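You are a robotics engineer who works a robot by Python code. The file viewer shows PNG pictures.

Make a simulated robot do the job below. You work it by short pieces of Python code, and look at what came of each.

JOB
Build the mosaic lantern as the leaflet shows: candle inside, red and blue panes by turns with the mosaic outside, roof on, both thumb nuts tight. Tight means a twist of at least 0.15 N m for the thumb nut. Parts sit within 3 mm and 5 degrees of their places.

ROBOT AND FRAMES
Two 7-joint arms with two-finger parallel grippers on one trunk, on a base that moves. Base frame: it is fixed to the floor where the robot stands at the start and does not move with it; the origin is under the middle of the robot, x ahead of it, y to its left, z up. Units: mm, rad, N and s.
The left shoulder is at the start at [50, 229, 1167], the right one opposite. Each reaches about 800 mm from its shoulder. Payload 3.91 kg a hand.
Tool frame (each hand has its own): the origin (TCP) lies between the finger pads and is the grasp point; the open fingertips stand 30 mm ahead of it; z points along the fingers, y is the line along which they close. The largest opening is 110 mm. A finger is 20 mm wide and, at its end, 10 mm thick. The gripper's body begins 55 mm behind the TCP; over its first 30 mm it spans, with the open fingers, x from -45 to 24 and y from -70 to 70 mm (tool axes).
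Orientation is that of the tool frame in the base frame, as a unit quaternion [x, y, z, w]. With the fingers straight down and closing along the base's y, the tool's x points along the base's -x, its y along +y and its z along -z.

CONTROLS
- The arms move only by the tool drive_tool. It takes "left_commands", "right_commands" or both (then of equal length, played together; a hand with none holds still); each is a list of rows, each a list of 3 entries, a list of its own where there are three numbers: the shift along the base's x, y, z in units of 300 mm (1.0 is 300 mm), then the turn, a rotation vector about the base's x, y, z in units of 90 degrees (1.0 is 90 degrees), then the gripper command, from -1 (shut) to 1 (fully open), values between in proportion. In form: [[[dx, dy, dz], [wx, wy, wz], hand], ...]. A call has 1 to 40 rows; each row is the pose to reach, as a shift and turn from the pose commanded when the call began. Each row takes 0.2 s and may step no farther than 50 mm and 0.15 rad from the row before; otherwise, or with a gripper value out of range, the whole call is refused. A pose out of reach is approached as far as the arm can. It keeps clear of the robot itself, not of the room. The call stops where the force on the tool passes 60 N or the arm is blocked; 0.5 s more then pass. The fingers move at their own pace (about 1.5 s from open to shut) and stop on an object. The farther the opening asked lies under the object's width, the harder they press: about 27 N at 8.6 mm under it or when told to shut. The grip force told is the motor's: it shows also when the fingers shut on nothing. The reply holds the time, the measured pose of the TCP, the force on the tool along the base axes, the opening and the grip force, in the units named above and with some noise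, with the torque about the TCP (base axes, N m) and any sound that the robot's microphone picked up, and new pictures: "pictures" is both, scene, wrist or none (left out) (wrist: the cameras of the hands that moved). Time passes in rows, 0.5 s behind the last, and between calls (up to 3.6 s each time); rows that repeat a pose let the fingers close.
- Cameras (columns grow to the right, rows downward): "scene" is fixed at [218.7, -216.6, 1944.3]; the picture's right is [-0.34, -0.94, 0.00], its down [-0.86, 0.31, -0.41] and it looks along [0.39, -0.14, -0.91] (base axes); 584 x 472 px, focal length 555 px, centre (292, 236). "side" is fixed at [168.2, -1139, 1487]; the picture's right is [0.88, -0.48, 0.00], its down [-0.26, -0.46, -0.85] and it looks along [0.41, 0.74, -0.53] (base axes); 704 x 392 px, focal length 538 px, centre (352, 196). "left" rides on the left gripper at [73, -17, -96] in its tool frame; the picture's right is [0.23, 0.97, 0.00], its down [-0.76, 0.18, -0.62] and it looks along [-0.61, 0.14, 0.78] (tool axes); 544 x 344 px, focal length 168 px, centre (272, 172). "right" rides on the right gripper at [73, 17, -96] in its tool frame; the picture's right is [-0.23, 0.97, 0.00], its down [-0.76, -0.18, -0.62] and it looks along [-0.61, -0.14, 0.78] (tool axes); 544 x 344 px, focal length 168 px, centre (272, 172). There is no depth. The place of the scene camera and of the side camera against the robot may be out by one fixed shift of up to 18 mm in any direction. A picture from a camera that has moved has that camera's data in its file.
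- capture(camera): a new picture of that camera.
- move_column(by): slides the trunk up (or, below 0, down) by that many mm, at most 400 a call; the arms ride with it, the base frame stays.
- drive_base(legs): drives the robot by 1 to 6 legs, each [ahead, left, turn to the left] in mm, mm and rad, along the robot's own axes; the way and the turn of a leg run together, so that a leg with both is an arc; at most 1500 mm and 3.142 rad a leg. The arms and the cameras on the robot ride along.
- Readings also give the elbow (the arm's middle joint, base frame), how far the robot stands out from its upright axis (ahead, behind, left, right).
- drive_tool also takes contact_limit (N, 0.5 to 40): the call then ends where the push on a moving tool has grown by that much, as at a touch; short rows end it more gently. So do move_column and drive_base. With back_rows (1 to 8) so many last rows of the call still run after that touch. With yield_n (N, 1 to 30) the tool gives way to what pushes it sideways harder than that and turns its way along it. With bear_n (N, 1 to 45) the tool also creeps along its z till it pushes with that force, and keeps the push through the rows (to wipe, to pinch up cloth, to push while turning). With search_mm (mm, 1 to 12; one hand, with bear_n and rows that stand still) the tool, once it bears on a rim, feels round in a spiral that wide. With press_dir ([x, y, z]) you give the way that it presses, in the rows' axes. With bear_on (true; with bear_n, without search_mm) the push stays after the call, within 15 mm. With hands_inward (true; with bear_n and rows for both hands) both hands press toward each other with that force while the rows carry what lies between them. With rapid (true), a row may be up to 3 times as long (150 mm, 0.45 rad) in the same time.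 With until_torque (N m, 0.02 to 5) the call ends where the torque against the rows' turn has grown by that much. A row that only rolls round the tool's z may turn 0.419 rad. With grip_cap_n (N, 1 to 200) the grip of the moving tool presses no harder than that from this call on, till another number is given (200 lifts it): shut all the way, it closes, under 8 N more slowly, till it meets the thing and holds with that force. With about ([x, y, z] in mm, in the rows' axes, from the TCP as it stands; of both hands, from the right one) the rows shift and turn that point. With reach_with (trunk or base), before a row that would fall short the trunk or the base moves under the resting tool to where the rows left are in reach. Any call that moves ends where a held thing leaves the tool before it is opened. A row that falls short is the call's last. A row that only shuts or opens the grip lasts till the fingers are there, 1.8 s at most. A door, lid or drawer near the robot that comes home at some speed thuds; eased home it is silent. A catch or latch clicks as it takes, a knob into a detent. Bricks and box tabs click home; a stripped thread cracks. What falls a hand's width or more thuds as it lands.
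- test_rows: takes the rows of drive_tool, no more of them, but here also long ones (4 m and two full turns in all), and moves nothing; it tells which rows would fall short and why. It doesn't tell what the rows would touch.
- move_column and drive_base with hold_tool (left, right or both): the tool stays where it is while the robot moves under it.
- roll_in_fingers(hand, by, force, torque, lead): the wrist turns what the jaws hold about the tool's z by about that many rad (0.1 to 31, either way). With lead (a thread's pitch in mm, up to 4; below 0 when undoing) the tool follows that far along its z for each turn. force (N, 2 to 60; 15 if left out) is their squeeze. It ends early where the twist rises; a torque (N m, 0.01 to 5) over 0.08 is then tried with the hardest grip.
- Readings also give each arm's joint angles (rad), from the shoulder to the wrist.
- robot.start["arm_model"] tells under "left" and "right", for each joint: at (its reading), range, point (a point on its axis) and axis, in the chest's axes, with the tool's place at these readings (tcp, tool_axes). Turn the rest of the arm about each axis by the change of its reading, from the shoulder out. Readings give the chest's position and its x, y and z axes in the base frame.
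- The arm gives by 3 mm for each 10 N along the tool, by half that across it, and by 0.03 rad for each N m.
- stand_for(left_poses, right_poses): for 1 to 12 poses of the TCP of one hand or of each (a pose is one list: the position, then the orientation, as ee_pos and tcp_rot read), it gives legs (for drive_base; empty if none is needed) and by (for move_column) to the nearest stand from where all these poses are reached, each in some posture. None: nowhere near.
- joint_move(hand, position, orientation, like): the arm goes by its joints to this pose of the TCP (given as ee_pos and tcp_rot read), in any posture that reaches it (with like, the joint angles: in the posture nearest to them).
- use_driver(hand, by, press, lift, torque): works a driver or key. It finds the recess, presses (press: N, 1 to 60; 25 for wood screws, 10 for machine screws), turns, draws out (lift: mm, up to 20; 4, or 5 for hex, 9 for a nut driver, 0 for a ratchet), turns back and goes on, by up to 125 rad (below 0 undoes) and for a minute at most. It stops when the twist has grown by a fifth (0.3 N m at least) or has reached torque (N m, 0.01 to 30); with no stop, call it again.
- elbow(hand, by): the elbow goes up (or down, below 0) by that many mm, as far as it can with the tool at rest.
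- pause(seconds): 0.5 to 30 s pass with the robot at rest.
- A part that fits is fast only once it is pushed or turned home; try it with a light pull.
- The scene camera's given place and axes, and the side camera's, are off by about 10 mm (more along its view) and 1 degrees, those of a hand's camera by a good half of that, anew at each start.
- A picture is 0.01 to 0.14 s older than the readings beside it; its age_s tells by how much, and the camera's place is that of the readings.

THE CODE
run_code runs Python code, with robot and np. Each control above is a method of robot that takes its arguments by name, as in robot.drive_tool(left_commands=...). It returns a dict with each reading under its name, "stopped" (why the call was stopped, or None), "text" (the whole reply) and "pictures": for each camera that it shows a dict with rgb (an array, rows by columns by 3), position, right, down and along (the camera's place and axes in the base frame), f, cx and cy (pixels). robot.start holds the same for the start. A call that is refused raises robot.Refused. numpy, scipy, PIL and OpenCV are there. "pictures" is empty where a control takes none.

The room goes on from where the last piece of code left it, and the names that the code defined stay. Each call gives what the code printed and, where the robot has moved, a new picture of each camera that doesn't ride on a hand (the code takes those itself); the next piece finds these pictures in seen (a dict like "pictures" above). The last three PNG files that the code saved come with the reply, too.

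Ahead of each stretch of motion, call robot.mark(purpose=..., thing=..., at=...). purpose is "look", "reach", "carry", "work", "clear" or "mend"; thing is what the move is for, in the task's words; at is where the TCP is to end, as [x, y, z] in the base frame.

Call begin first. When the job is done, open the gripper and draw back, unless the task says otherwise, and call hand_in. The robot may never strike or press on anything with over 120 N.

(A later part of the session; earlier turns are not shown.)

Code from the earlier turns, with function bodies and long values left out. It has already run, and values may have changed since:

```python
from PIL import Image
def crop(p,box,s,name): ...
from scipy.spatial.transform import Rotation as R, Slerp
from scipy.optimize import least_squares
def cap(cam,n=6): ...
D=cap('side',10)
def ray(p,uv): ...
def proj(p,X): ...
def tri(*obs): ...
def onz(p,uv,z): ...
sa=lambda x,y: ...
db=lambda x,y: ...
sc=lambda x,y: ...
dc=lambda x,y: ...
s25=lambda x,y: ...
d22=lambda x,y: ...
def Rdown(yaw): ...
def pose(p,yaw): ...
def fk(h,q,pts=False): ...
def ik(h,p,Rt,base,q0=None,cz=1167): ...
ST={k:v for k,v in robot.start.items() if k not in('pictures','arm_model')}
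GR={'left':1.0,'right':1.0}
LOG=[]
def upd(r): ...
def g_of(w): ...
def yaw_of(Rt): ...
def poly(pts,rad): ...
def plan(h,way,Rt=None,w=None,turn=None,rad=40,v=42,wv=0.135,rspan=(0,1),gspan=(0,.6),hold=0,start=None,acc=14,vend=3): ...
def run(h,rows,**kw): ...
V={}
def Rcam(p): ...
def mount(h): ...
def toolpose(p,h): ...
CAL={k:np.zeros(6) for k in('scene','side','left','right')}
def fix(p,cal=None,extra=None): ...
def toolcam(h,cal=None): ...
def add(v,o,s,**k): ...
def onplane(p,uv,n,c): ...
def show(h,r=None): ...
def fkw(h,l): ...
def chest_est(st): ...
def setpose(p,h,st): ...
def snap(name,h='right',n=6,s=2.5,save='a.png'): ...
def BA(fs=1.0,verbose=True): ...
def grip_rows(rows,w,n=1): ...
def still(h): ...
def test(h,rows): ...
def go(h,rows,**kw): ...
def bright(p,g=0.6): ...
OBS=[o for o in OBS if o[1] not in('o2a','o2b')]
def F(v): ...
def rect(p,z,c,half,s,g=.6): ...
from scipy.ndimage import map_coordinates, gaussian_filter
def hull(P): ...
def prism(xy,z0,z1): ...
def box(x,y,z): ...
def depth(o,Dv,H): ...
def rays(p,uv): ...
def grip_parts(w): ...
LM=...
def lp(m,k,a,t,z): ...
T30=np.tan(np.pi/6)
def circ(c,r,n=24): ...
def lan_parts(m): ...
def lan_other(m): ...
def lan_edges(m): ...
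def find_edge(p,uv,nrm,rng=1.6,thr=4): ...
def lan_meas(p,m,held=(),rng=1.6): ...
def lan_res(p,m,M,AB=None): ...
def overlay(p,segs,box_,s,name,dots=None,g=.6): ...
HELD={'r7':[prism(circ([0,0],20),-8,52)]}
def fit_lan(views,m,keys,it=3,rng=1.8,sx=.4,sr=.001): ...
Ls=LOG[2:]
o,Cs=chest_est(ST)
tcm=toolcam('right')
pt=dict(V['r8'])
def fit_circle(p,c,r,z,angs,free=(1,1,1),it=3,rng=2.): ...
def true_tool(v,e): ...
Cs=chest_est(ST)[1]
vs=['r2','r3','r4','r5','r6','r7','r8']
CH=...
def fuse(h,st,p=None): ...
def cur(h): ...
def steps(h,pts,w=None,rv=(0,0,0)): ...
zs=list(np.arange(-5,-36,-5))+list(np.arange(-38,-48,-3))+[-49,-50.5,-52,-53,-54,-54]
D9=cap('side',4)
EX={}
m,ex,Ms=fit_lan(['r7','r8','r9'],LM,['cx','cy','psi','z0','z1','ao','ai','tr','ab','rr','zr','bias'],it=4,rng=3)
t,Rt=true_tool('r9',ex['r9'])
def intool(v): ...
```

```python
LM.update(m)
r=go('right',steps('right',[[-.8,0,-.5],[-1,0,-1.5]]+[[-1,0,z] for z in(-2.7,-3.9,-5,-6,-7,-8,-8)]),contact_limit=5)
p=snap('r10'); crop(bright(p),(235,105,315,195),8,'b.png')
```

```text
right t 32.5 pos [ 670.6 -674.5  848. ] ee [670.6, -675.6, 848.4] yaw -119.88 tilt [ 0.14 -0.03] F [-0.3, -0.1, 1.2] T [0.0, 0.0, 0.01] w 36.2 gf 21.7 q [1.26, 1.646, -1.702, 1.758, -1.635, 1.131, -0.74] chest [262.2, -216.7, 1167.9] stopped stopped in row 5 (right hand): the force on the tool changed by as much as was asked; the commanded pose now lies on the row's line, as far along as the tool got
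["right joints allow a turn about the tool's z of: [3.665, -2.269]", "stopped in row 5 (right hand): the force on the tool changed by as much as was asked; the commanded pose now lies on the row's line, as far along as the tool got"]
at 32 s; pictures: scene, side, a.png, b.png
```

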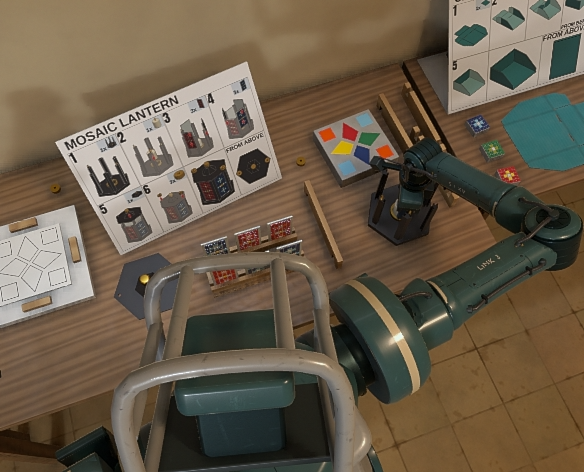

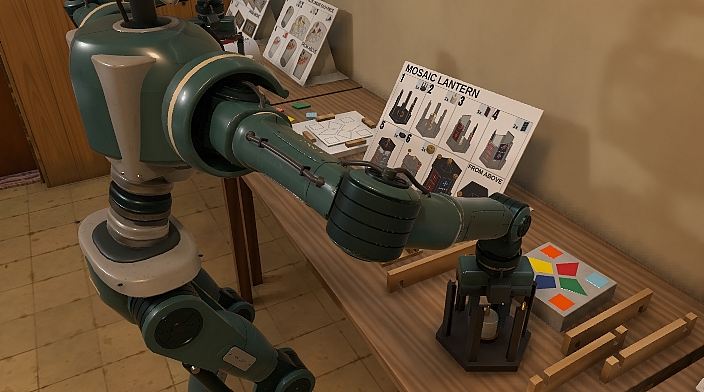

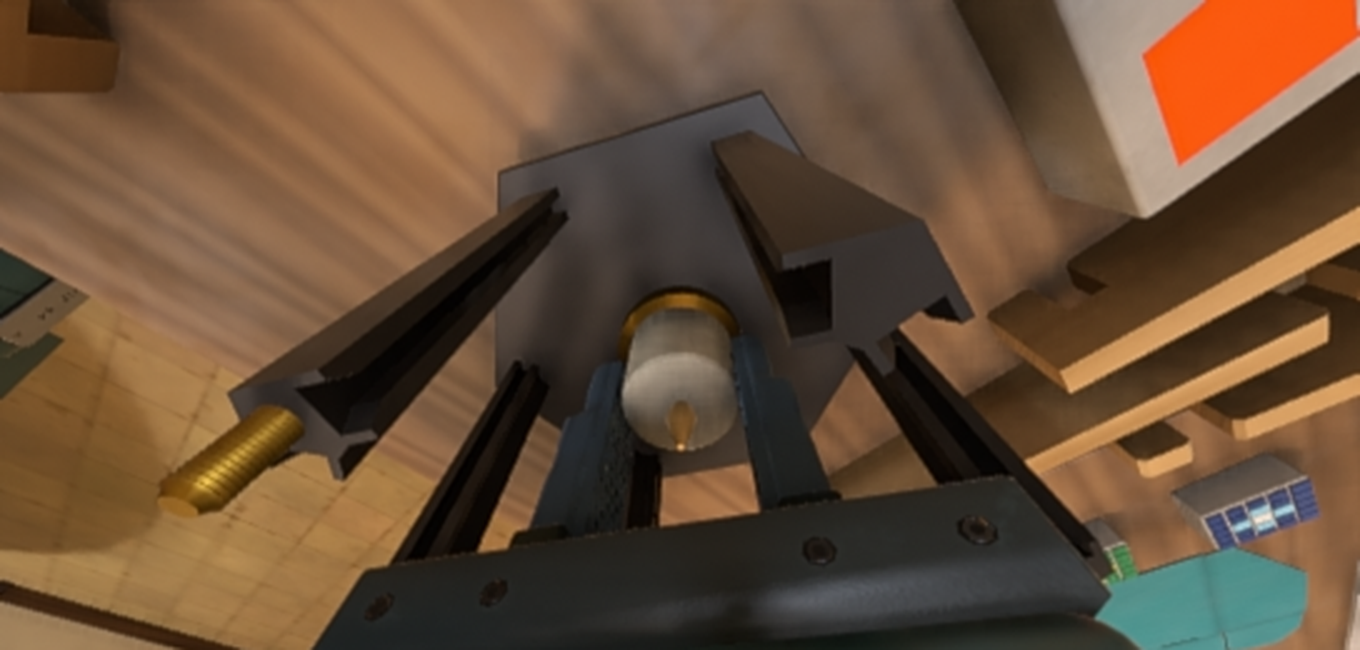

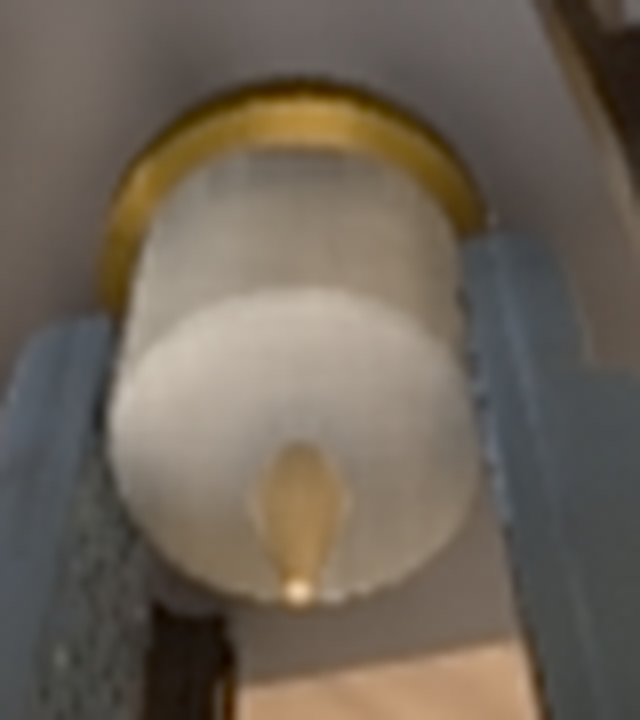

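```python
robot.mark(purpose='clear',thing='candle',at=[671,-675,965])
go('right',steps('right',[[0,0,0]],w=50))
p=snap('r11'); crop(bright(p),(235,105,315,195),8,'b.png')
for v in('r10','r11'): print('top',fit_circle(intool(v),(0,0),19,12,np.r_[-60:61:5,100:261:5],(1,1,1),rng=3,it=4),fit_circle(intool(v),(0,0),19,12,np.r_[-60:61:5,100:261:5],(1,1,0),rng=3,it=4))
```

```text
right t 33.0 pos [ 670.6 -674.5  848. ] ee [670.7, -675.6, 848.4] yaw -119.88 tilt [ 0.14 -0.03] F [0.4, 0.1, -0.2] T [-0.01, -0.02, 0.01] w 50.5 gf 0.0 q [1.26, 1.646, -1.702, 1.758, -1.635, 1.131, -0.74] chest [262.2, -216.8, 1167.9] stopped None
["right joints allow a turn about the tool's z of: [3.665, -2.269]"]
top (array([-0.39, -0.14, 11.7 ]), np.int64(57), np.float64(0.67)) (array([-0.59, -0.18, 12.  ]), np.int64(57), np.float64(0.67))
top (array([-0.61, -0.15, 11.84]), np.int64(57), np.float64(0.41)) (array([-0.71, -0.16, 12.  ]), np.int64(57), np.float64(0.41))
at 33 s; pictures: scene, side, a.png, b.png
```

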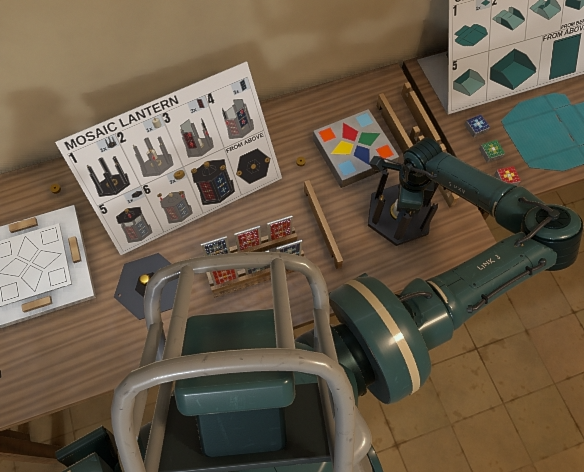

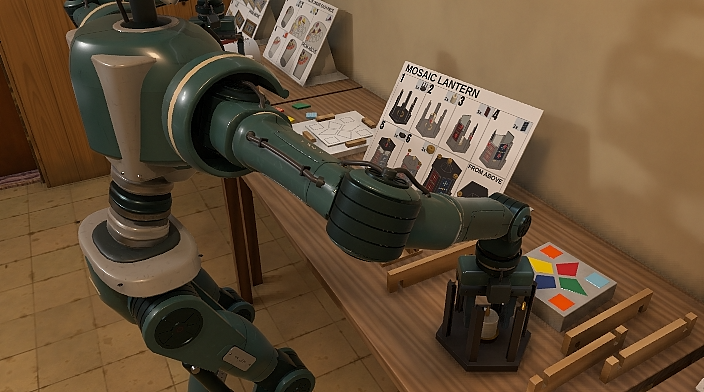

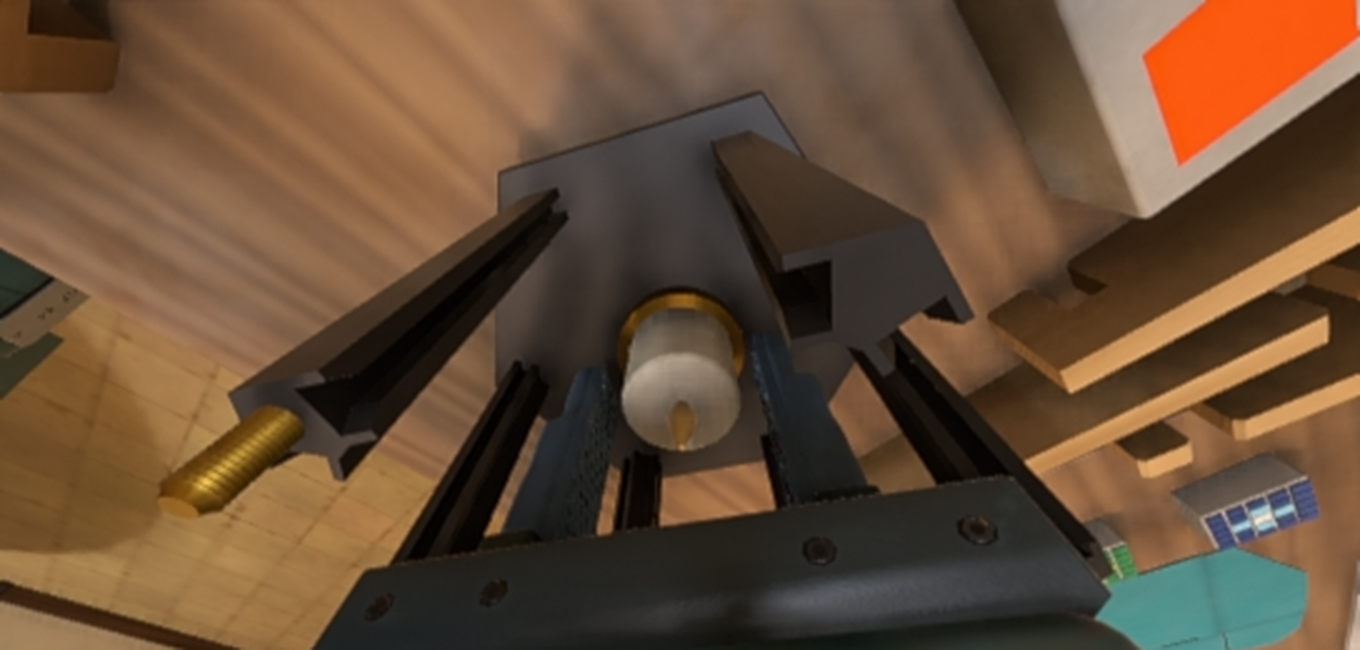

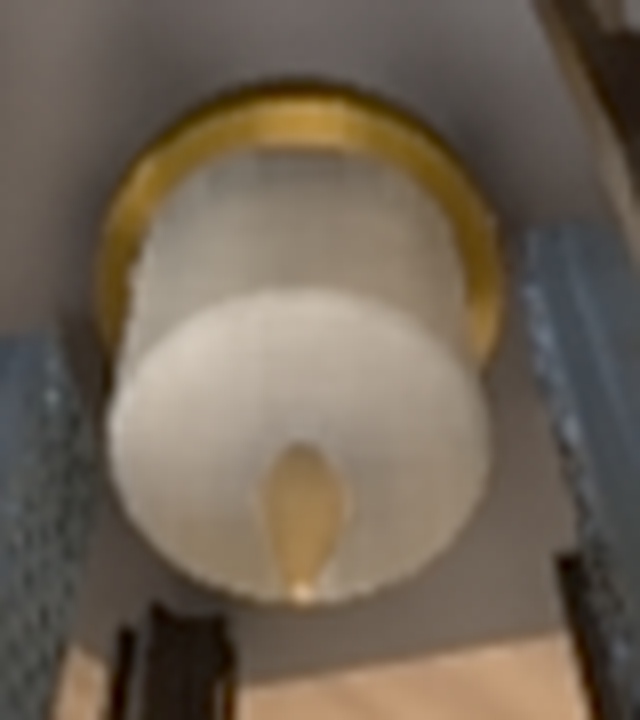

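```python
EX.update(ex)
print('bar bottom',tri((F('r7'),s25(355,91)),(F('r8'),s25(237,91)),(F('r9'),s25(112,92))))
print('bar top',tri((F('r7'),s25(293,92)),(F('r8'),s25(112,92))))
print('tile top',tri((F('r7'),s25(937,161)),(F('r8'),s25(1036,188)),(F('r9'),s25(1141,220))))
def ncc_z(va,vb,c,half,zs):
    out=[]
    for z in zs:
        A=[rect(F(v),z,c,half,1.0,1).astype(float).mean(-1) for v in(va,vb)]; A=[gaussian_filter(a,1.2)-gaussian_filter(a,6) for a in A]
        out.append(np.corrcoef(A[0].ravel(),A[1].ravel())[0,1])
    return zs[int(np.argmax(out))],round(max(out),3)
zs=np.arange(765,790,.25)
for c_ in [(560,-560),(540,-540),(580,-540)]: print(c_,ncc_z('r7','r8',c_,25,zs),ncc_z('r7','r9',c_,25,zs))
for c_ in [(560,-250),(540,-240),(585,-430)]: print(c_,ncc_z('r1','r3',c_,22,zs),ncc_z('r1','r4',c_,22,zs),ncc_z('r2','r4',c_,22,zs))
# base thickness and ring depth in the side picture
Df=fix(D); segs=[]
for k in range(6):
    for z in (LM['z0'],LM['z0']-17.5): segs.append((lp(LM,k,LM['ab'],-LM['ab']*T30,z),lp(LM,k,LM['ab'],LM['ab']*T30,z)))
overlay(Df,segs,np.array([430,305,540,380]),11,'a.png')
crop(bright(D),(430,305,540,380),11,'b.png')
Image.fromarray(rect(F('r7'),LM['zr'],(LM['cx'],LM['cy']),30,15)).save('c.png')
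```

```text
bar bottom (array([ 594.3, -496.6,  777.1]), [0.2, 0.4, 0.2])
bar top (array([ 593.3, -496.1,  823.3]), [0.1, 0.1])
tile top (array([ 801.6, -727.1,  816.3]), [0.4, 0.1, 0.3])
(560, -560) (np.float64(781.0), np.float64(0.73)) (np.float64(777.5), np.float64(0.365))
(540, -540) (np.float64(776.5), np.float64(0.975)) (np.float64(777.25), np.float64(0.535))
(580, -540) (np.float64(776.25), np.float64(0.988)) (np.float64(776.75), np.float64(0.967))
(560, -250) (np.float64(777.75), np.float64(0.846)) (np.float64(777.75), np.float64(0.832)) (np.float64(772.0), np.float64(0.915))
(540, -240) (np.float64(778.25), np.float64(0.908)) (np.float64(778.0), np.float64(0.914)) (np.float64(768.25), np.float64(0.966))
(585, -430) (np.float64(771.75), np.float64(0.43)) (np.float64(773.25), np.float64(0.314)) (np.float64(777.25), np.float64(0.191))
at 33 s; pictures: a.png, b.png, c.png
```

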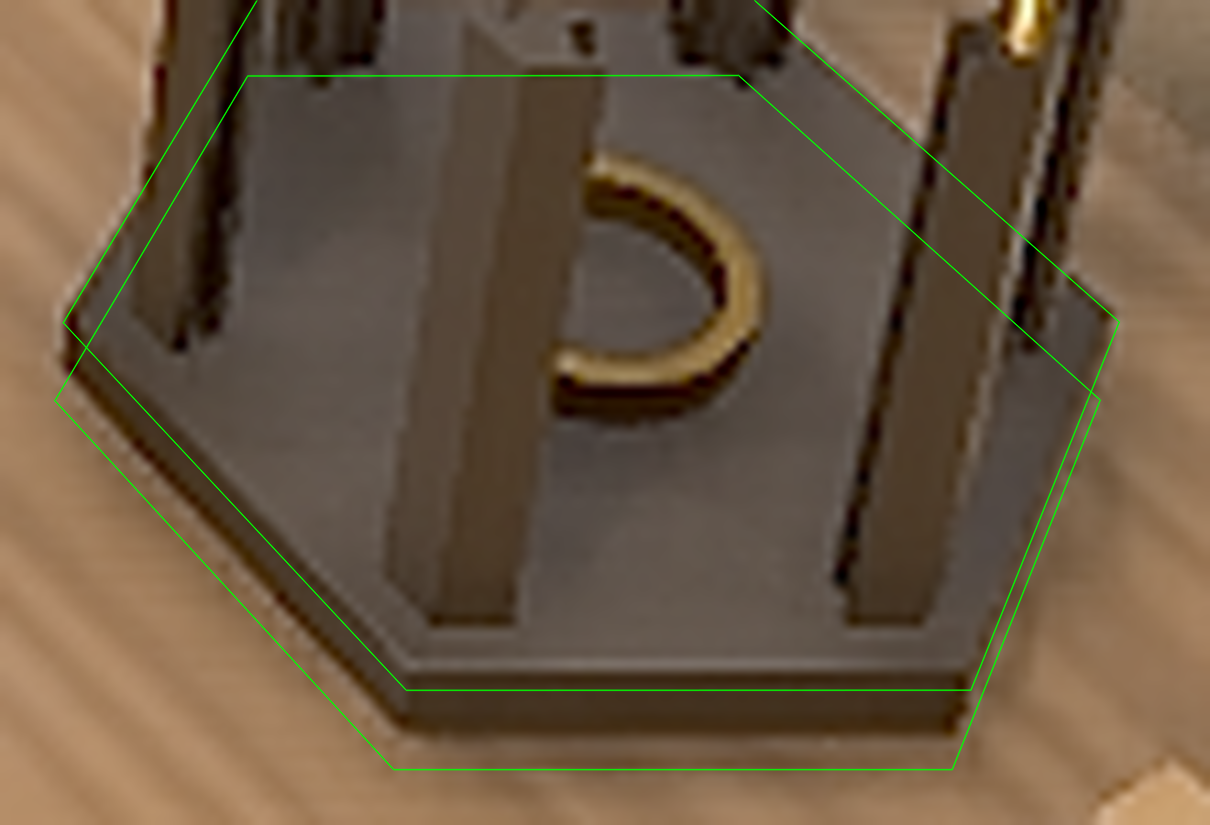

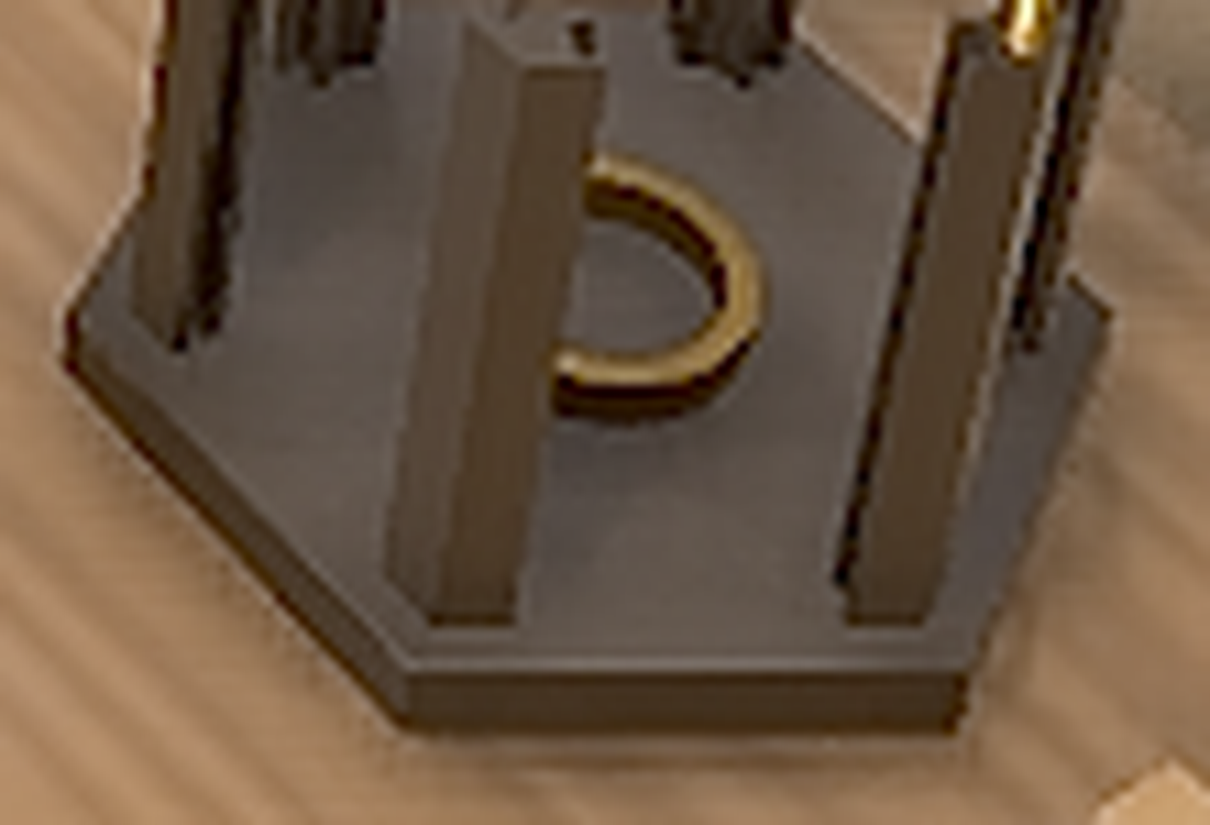

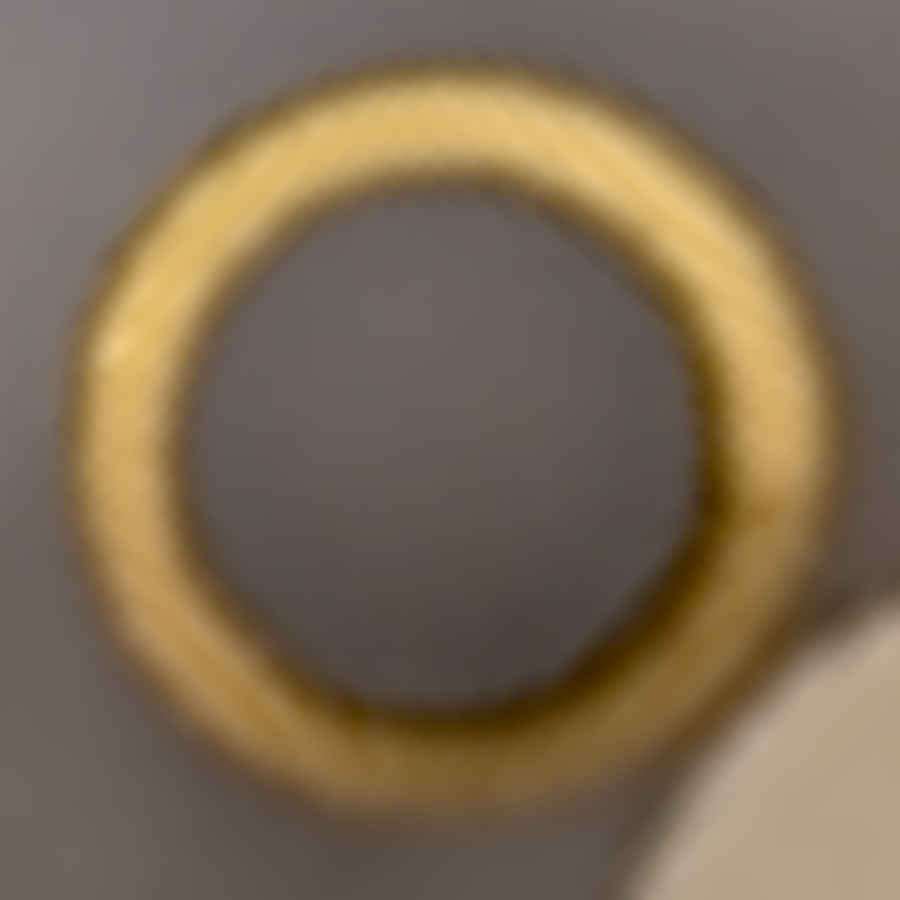

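```python
CANDLE_IN=True
robot.mark(purpose='reach',thing='first red pane',at=[699,-387.5,895])
p0,_=cur('right')
rows=plan('right',[[p0[0],p0[1],978],[698.5,-387.5,978],[698.5,-387.5,940]],Rdown(-90),w=28,rad=[28,36],rspan=(.3,.9),gspan=(.12,1),acc=10,v=40)
go('right',rows)
p=snap('p1a'); crop(bright(p),(200,60,350,210),7,'b.png')
```

```text
right t 36.5 pos [ 697.  -388.2  939.3] ee [697.5, -387.5, 938.9] yaw -89.84 tilt [-0.09 -0.35] F [-1.1, -0.9, -0.1] T [0.0, -0.02, 0.01] w 28.4 gf 0.1 q [1.368, 1.056, -1.461, 2.056, -1.691, 1.564, -0.394] chest [262.2, -216.8, 1168.2] stopped None
["right joints allow a turn about the tool's z of: [3.316, -2.618]"]
at 36 s; pictures: scene, side, a.png, b.png
```

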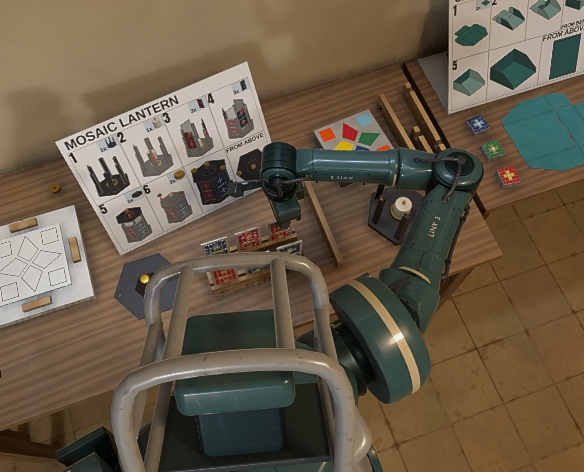

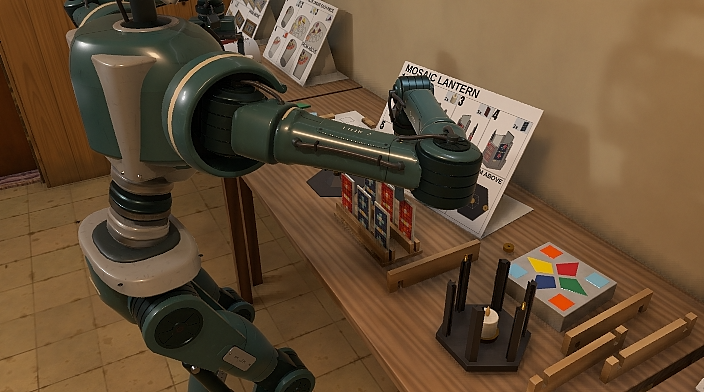

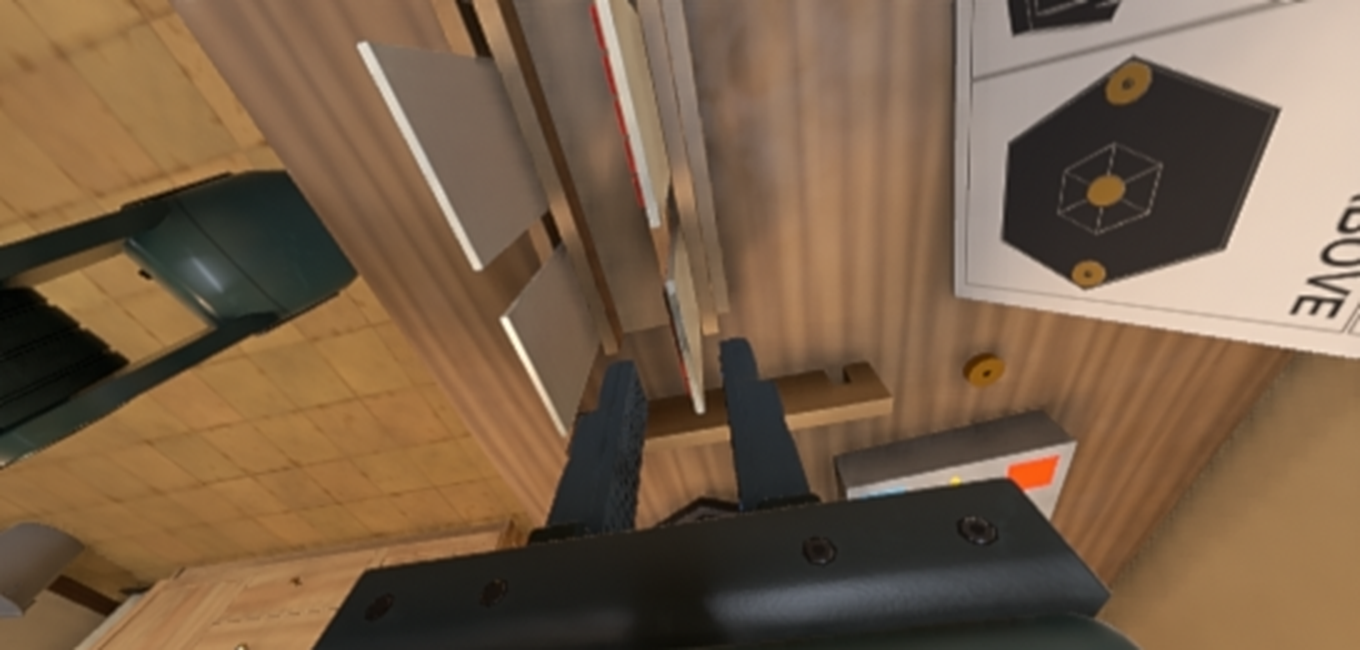

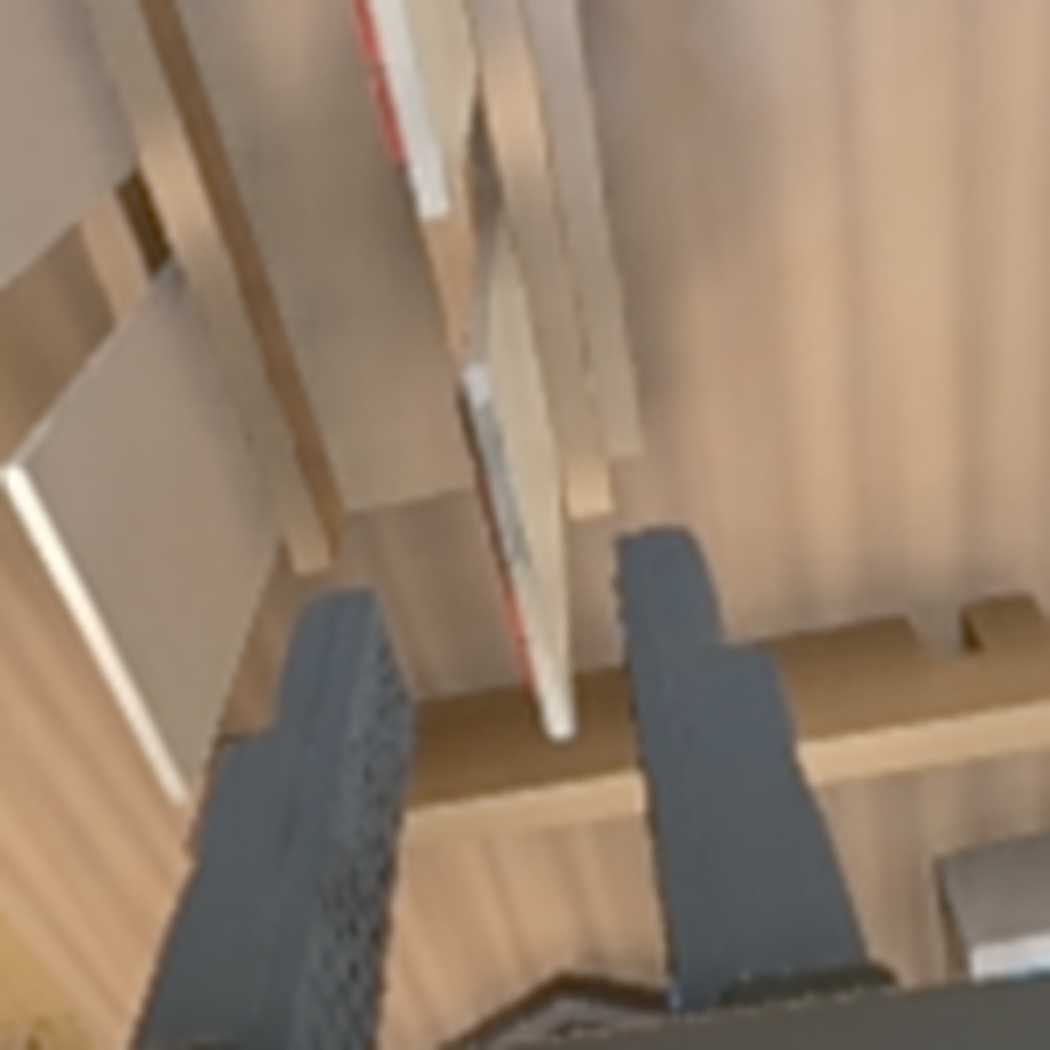

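```python
add('p1a',(200,60),7,b3L=(475,366),b3R=(561,741),b2R=(435,217),f3L=(12,467),f3R=(181,803))
add('p1a',(0,0),2.5,f2L=(364,43),f2R=(480,268),nutR=(986,373),leafBR=(955,296),tileFL=(1077,441),orange=(1033,473))
add('r9',(0,0),2.5,tileNR=(1141,220),cFL=(759,93),cL=(497,174),pFLt=(914,228),pAt=(224,397),pFLb=(748,131))
OBS=[o for o in OBS if o[1] not in('pFLrt','pFLrb')]
EXl=dict(EX); cal,EX,PT=BA(verbose=False); print(cal['right'][:3],np.degrees(cal['right'][3:]))
for v in EX: print(v,(EX[v]*[1,1,1,1e3,1e3,1e3]).round(2))
for k in('f1','f2','f3','b2','b3'): print(k,PT[k+'L'].round(1),PT[k+'R'].round(1),((PT[k+'L']+PT[k+'R'])/2).round(1),np.linalg.norm(PT[k+'L']-PT[k+'R']).round(1))
CAL.update(cal)
for k in('b3L','b3R','b2R','f3L','f3R','f2L','f2R'):
    uv=[o[2] for o in OBS if o[0]=='p1a' and o[1]==k][0]; print(k,onz(fix(V['p1a']),uv,897.3).round(1))
print(PT['nutR'],PT['studA'],PT['knob'])
```

```text
[-0.13542797 -1.30903574 -3.23434316] [-0.34921793 -0.01872479 -0.27914527]
L0 [-0.07 -0.16  0.   -0.23  0.16  0.07]
p1a [ 0.03 -0.12  0.07 -0.17 -0.29 -0.12]
r1 [ 0.1   0.08 -0.04  0.28 -0.13  0.52]
r2 [-0.39  0.35 -0.24  0.28  0.26  0.04]
r3 [ 0.07  0.42  0.11  0.17 -0.31  0.45]
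r5 [ 0.56 -0.46  0.25 -0.06  0.22 -1.13]
r7 [-0.22 -0.28 -0.08 -0.3   0.39 -0.83]
r8 [ 0.21  0.32  0.19 -0.22  0.26  0.4 ]
r9 [-0.1  -0.08 -0.15  0.15 -0.36  0.6 ]
f1 [ 640.5 -212.8  896.9] [ 640.5 -269.   897.1] [ 640.5 -240.9  897. ] 56.2
f2 [ 640.2 -286.2  896.9] [ 639.8 -341.9  897.4] [ 640.  -314.1  897.2] 55.7
f3 [ 639.6 -359.1  897.2] [ 639.7 -414.3  897.3] [ 639.7 -386.7  897.2] 55.1
b2 [ 700.  -286.   897.6] [ 699.5 -342.2  897.5] [ 699.7 -314.1  897.6] 56.2
b3 [ 699.7 -359.6  896.9] [ 699.6 -415.5  896.9] [ 699.6 -387.6  896.9] 55.9
b3L [ 699.6 -359.2  897.3]
b3R [ 698.9 -416.2  897.3]
b2R [ 699.2 -342.3  897.3]
f3L [ 639.9 -358.7  897.3]
f3R [ 639.  -415.2  897.3]
f2L [ 640.4 -286.1  897.3]
f2R [ 640.2 -341.5  897.3]
[ 883.95247116 -504.99577495  790.0084485 ] [ 670.01749086 -607.69829403  920.38600701] [698.01937976 -75.25667248 821.73471158]
at 36 s; pictures: none, as the robot has not moved
```

```python
def Rtilt(yaw,tx=0,ty=0): return R.from_rotvec(np.radians([ty,-tx,0]))*Rdown(yaw)
CMD={'right':(np.array([698.1,-387.8,939.8]),Rtilt(-89.85,-.09,-.12)),'left':cur('left')}
_plan=plan
def plan(h,way,Rt=None,**k):
    k.setdefault('start',CMD[h]); return _plan(h,way,Rt,**k)
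def run(h,rows,**kw):
    r=upd(robot.drive_tool(**{h+'_commands':rows},**kw)); GR[h]=rows[-1][2]
    p0,R0_=CMD[h]; pm,Rm=cur(h)
    if r['stopped'] is None and not any(k in kw for k in('bear_n','yield_n')):
        p1=p0+300*np.array(rows[-1][0]); R1=R.from_rotvec(np.array(rows[-1][1])*np.pi/2)*R0_
        print('  err',(pm-p1).round(2),np.degrees((Rm*R1.inv()).as_rotvec()).round(2))
        if np.linalg.norm(ST[h+'_wrist_force'])<2.2: p1=p1+.15*(pm-p1); R1=R.from_rotvec(.15*(Rm*R1.inv()).as_rotvec())*R1
        CMD[h]=(p1,R1)
    elif r['stopped'] and "row's line" in r['stopped'] and not any(k in kw for k in('bear_n','yield_n','back_rows')):
        Q=np.array([[0,0,0,0,0,0]]+[list(x[0])+list(x[1]) for x in rows],float); u=np.linspace(0,len(rows),len(rows)*50+1)
        Qi=np.stack([np.interp(u,np.arange(len(Q)),Q[:,k]) for k in range(6)],1); i=np.argmin(np.linalg.norm(p0+300*Qi[:,:3]-pm,axis=1))
        CMD[h]=(p0+300*Qi[i,:3],R.from_rotvec(Qi[i,3:]*np.pi/2)*R0_)
    else: CMD[h]=(pm,Rm)
    show(h)
    ex=[l for l in r['text'].split('\n') if not l.startswith(('t:','left_','right_','trunk','robot x','stands','chest','stopped','right joints','left joints'))]
    if ex: print(ex)
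    return r
rows=plan('right',[[698.5,-387.6,925],[698.5,-387.6,894]],Rdown(-90.3),acc=6,v=18,rad=10)
go('right',grip_rows(rows,0,2))
p=snap('p1b'); crop(bright(p),(200,60,350,220),7,'b.png')
```

```text
err [ 0.03  0.62 -0.47] [ 0.14 -0.11  0.05]
right t 38.8 pos [ 698.5 -387.   893.5] ee [698.8, -387.0, 894.5] yaw -90.25 tilt [0.11 0.14] F [0.0, 0.2, 0.5] T [0.0, -0.03, -0.03] w 4.9 gf 26.9 q [1.306, 1.042, -1.538, 2.021, -1.778, 1.45, -0.393] chest [262.3, -216.8, 1168.2] stopped None
at 39 s; pictures: scene, side, a.png, b.png
```

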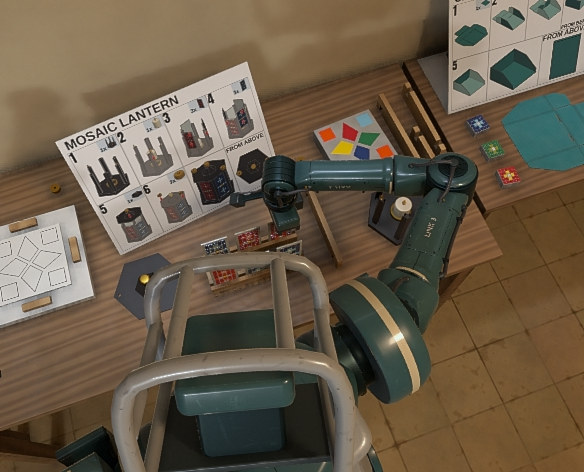

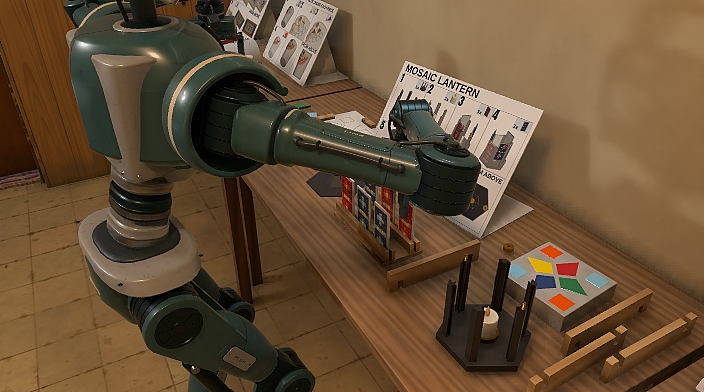

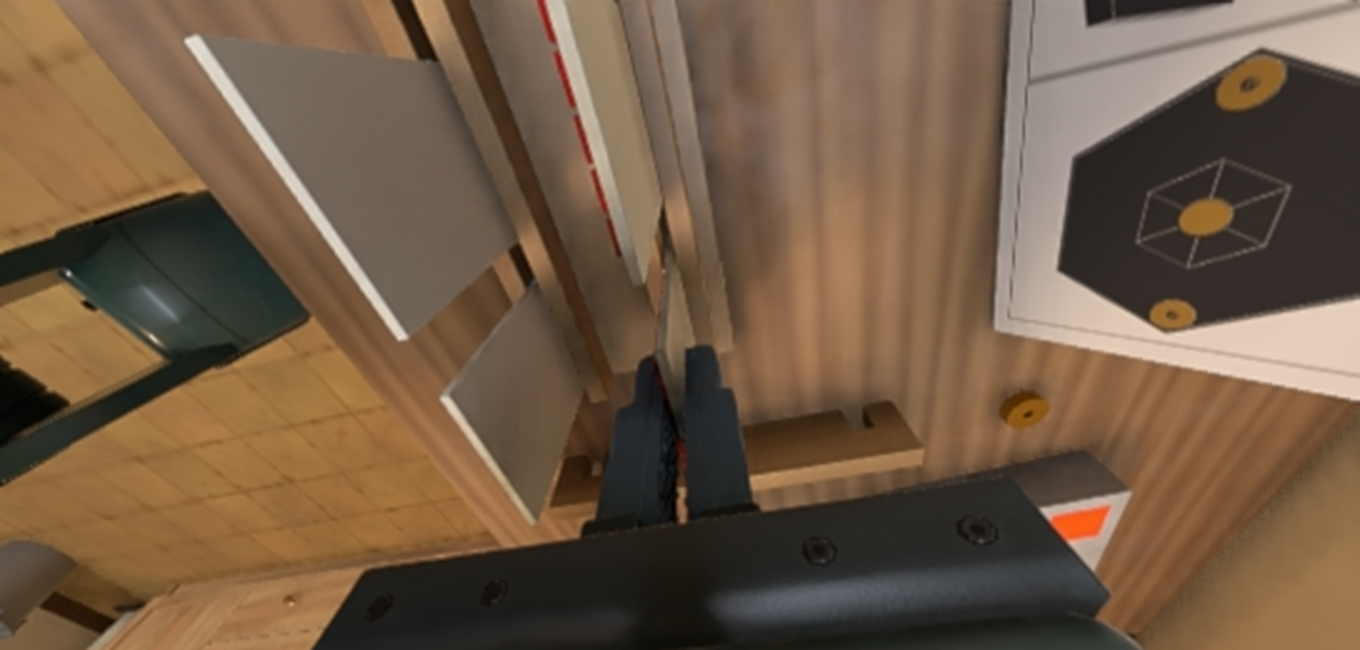

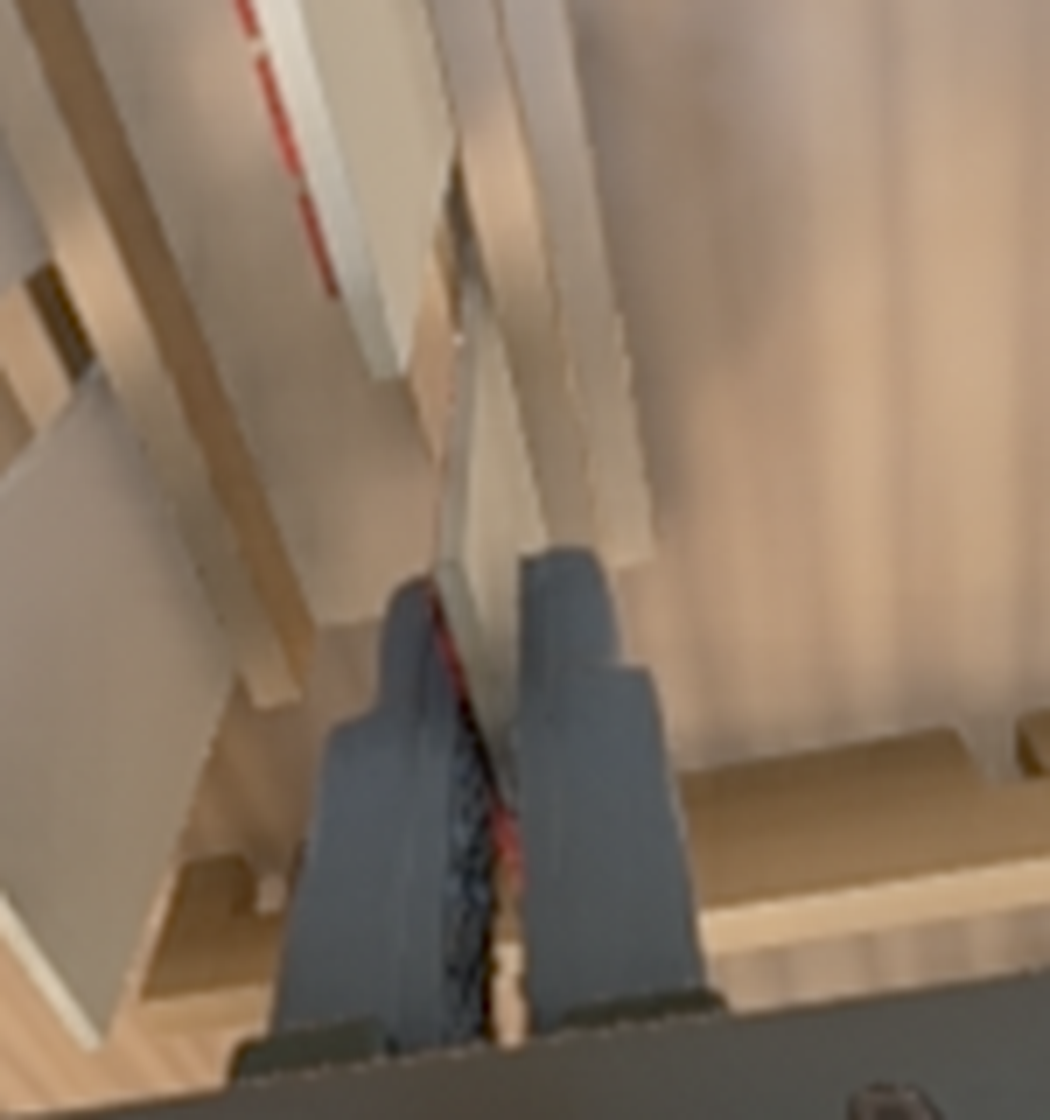

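```python
m,ex,Ms=fit_lan(['r7','r8','r9','r10'],LM,['cx','cy','psi','z0','z1','ao','ai','tr','ab','rr','zr','bias'],it=3,rng=2.5) if HELD.setdefault('r10',HELD['r7']) else None
LM.update(m); EX.update(ex)
def slot(k,m=None):
    m=m or LM; return lp(m,k,(m['ao']+m['ai'])/2,0,m['z1'])
def slot_yaw(k,flip=False): return -90+60*(k-3)+LM['psi']+(180 if flip else 0)
k=3; Rt=Rtilt(slot_yaw(k),0,.14); tgt=slot(k)-Rt.apply([-.6,1.1,0]); print(tgt)
robot.mark(purpose='carry',thing='first red pane',at=[tgt[0],tgt[1],902])
rows=plan('right',[[698.5,-387.5,965],[682,-460,1044],[tgt[0],tgt[1],1044],[tgt[0],tgt[1],1026]],Rt,rad=[30,60,17],rspan=(.25,.9),acc=7,v=36)
go('right',rows)
p=snap('p1c'); crop(bright(p),(220,70,340,190),9,'b.png')
Dn=cap('side',6); crop(bright(Dn),(410,190,540,340),7,'c.png')
```

```text
r7 172 rms 0.32 [-0.48 -0.2  -0.03 -0.92  0.37 -0.01]
r8 292 rms 0.14 [ 0.12  0.29  0.03 -0.06  0.23  0.86]
r9 299 rms 0.22 [-0.12  0.14 -0.3  -0.34  0.79 -0.07]
r10 303 rms 0.22 [ 0.51 -0.21  0.42 -0.12 -1.35 -0.63]
{'cx': (671.05, 0.39), 'cy': (-674.99, 0.39), 'psi': (0.97, 0.05), 'z0': (793.68, 1.01), 'z1': (907.62, 0.51), 'ao': (62.91, 0.3), 'ai': (53.2, 0.25), 'tr': (24.69, 0.12), 'ab': (71.41, 0.34), 'rr': (23.87, 0.31), 'zr': (803.71, 2.41), 'bias': (-0.16, 0.05)}
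[ 611.89934352 -675.39770806  907.62010284]
  err [-0.62  0.36  1.21] [-0.04  0.11  0.24]
right t 42.4 pos [ 611.3 -675.  1027.2] ee [611.7, -674.8, 1027.3] yaw -88.79 tilt [-0.11  0.1 ] F [0.2, -0.5, -0.2] T [0.0, 0.0, -0.01] w 4.9 gf 27.2 q [1.518, 1.922, -1.367, 2.018, -1.485, 1.703, -1.304] chest [262.1, -215.9, 1166.4] stopped None
at 42 s; pictures: scene, side, a.png, b.png, c.png
```

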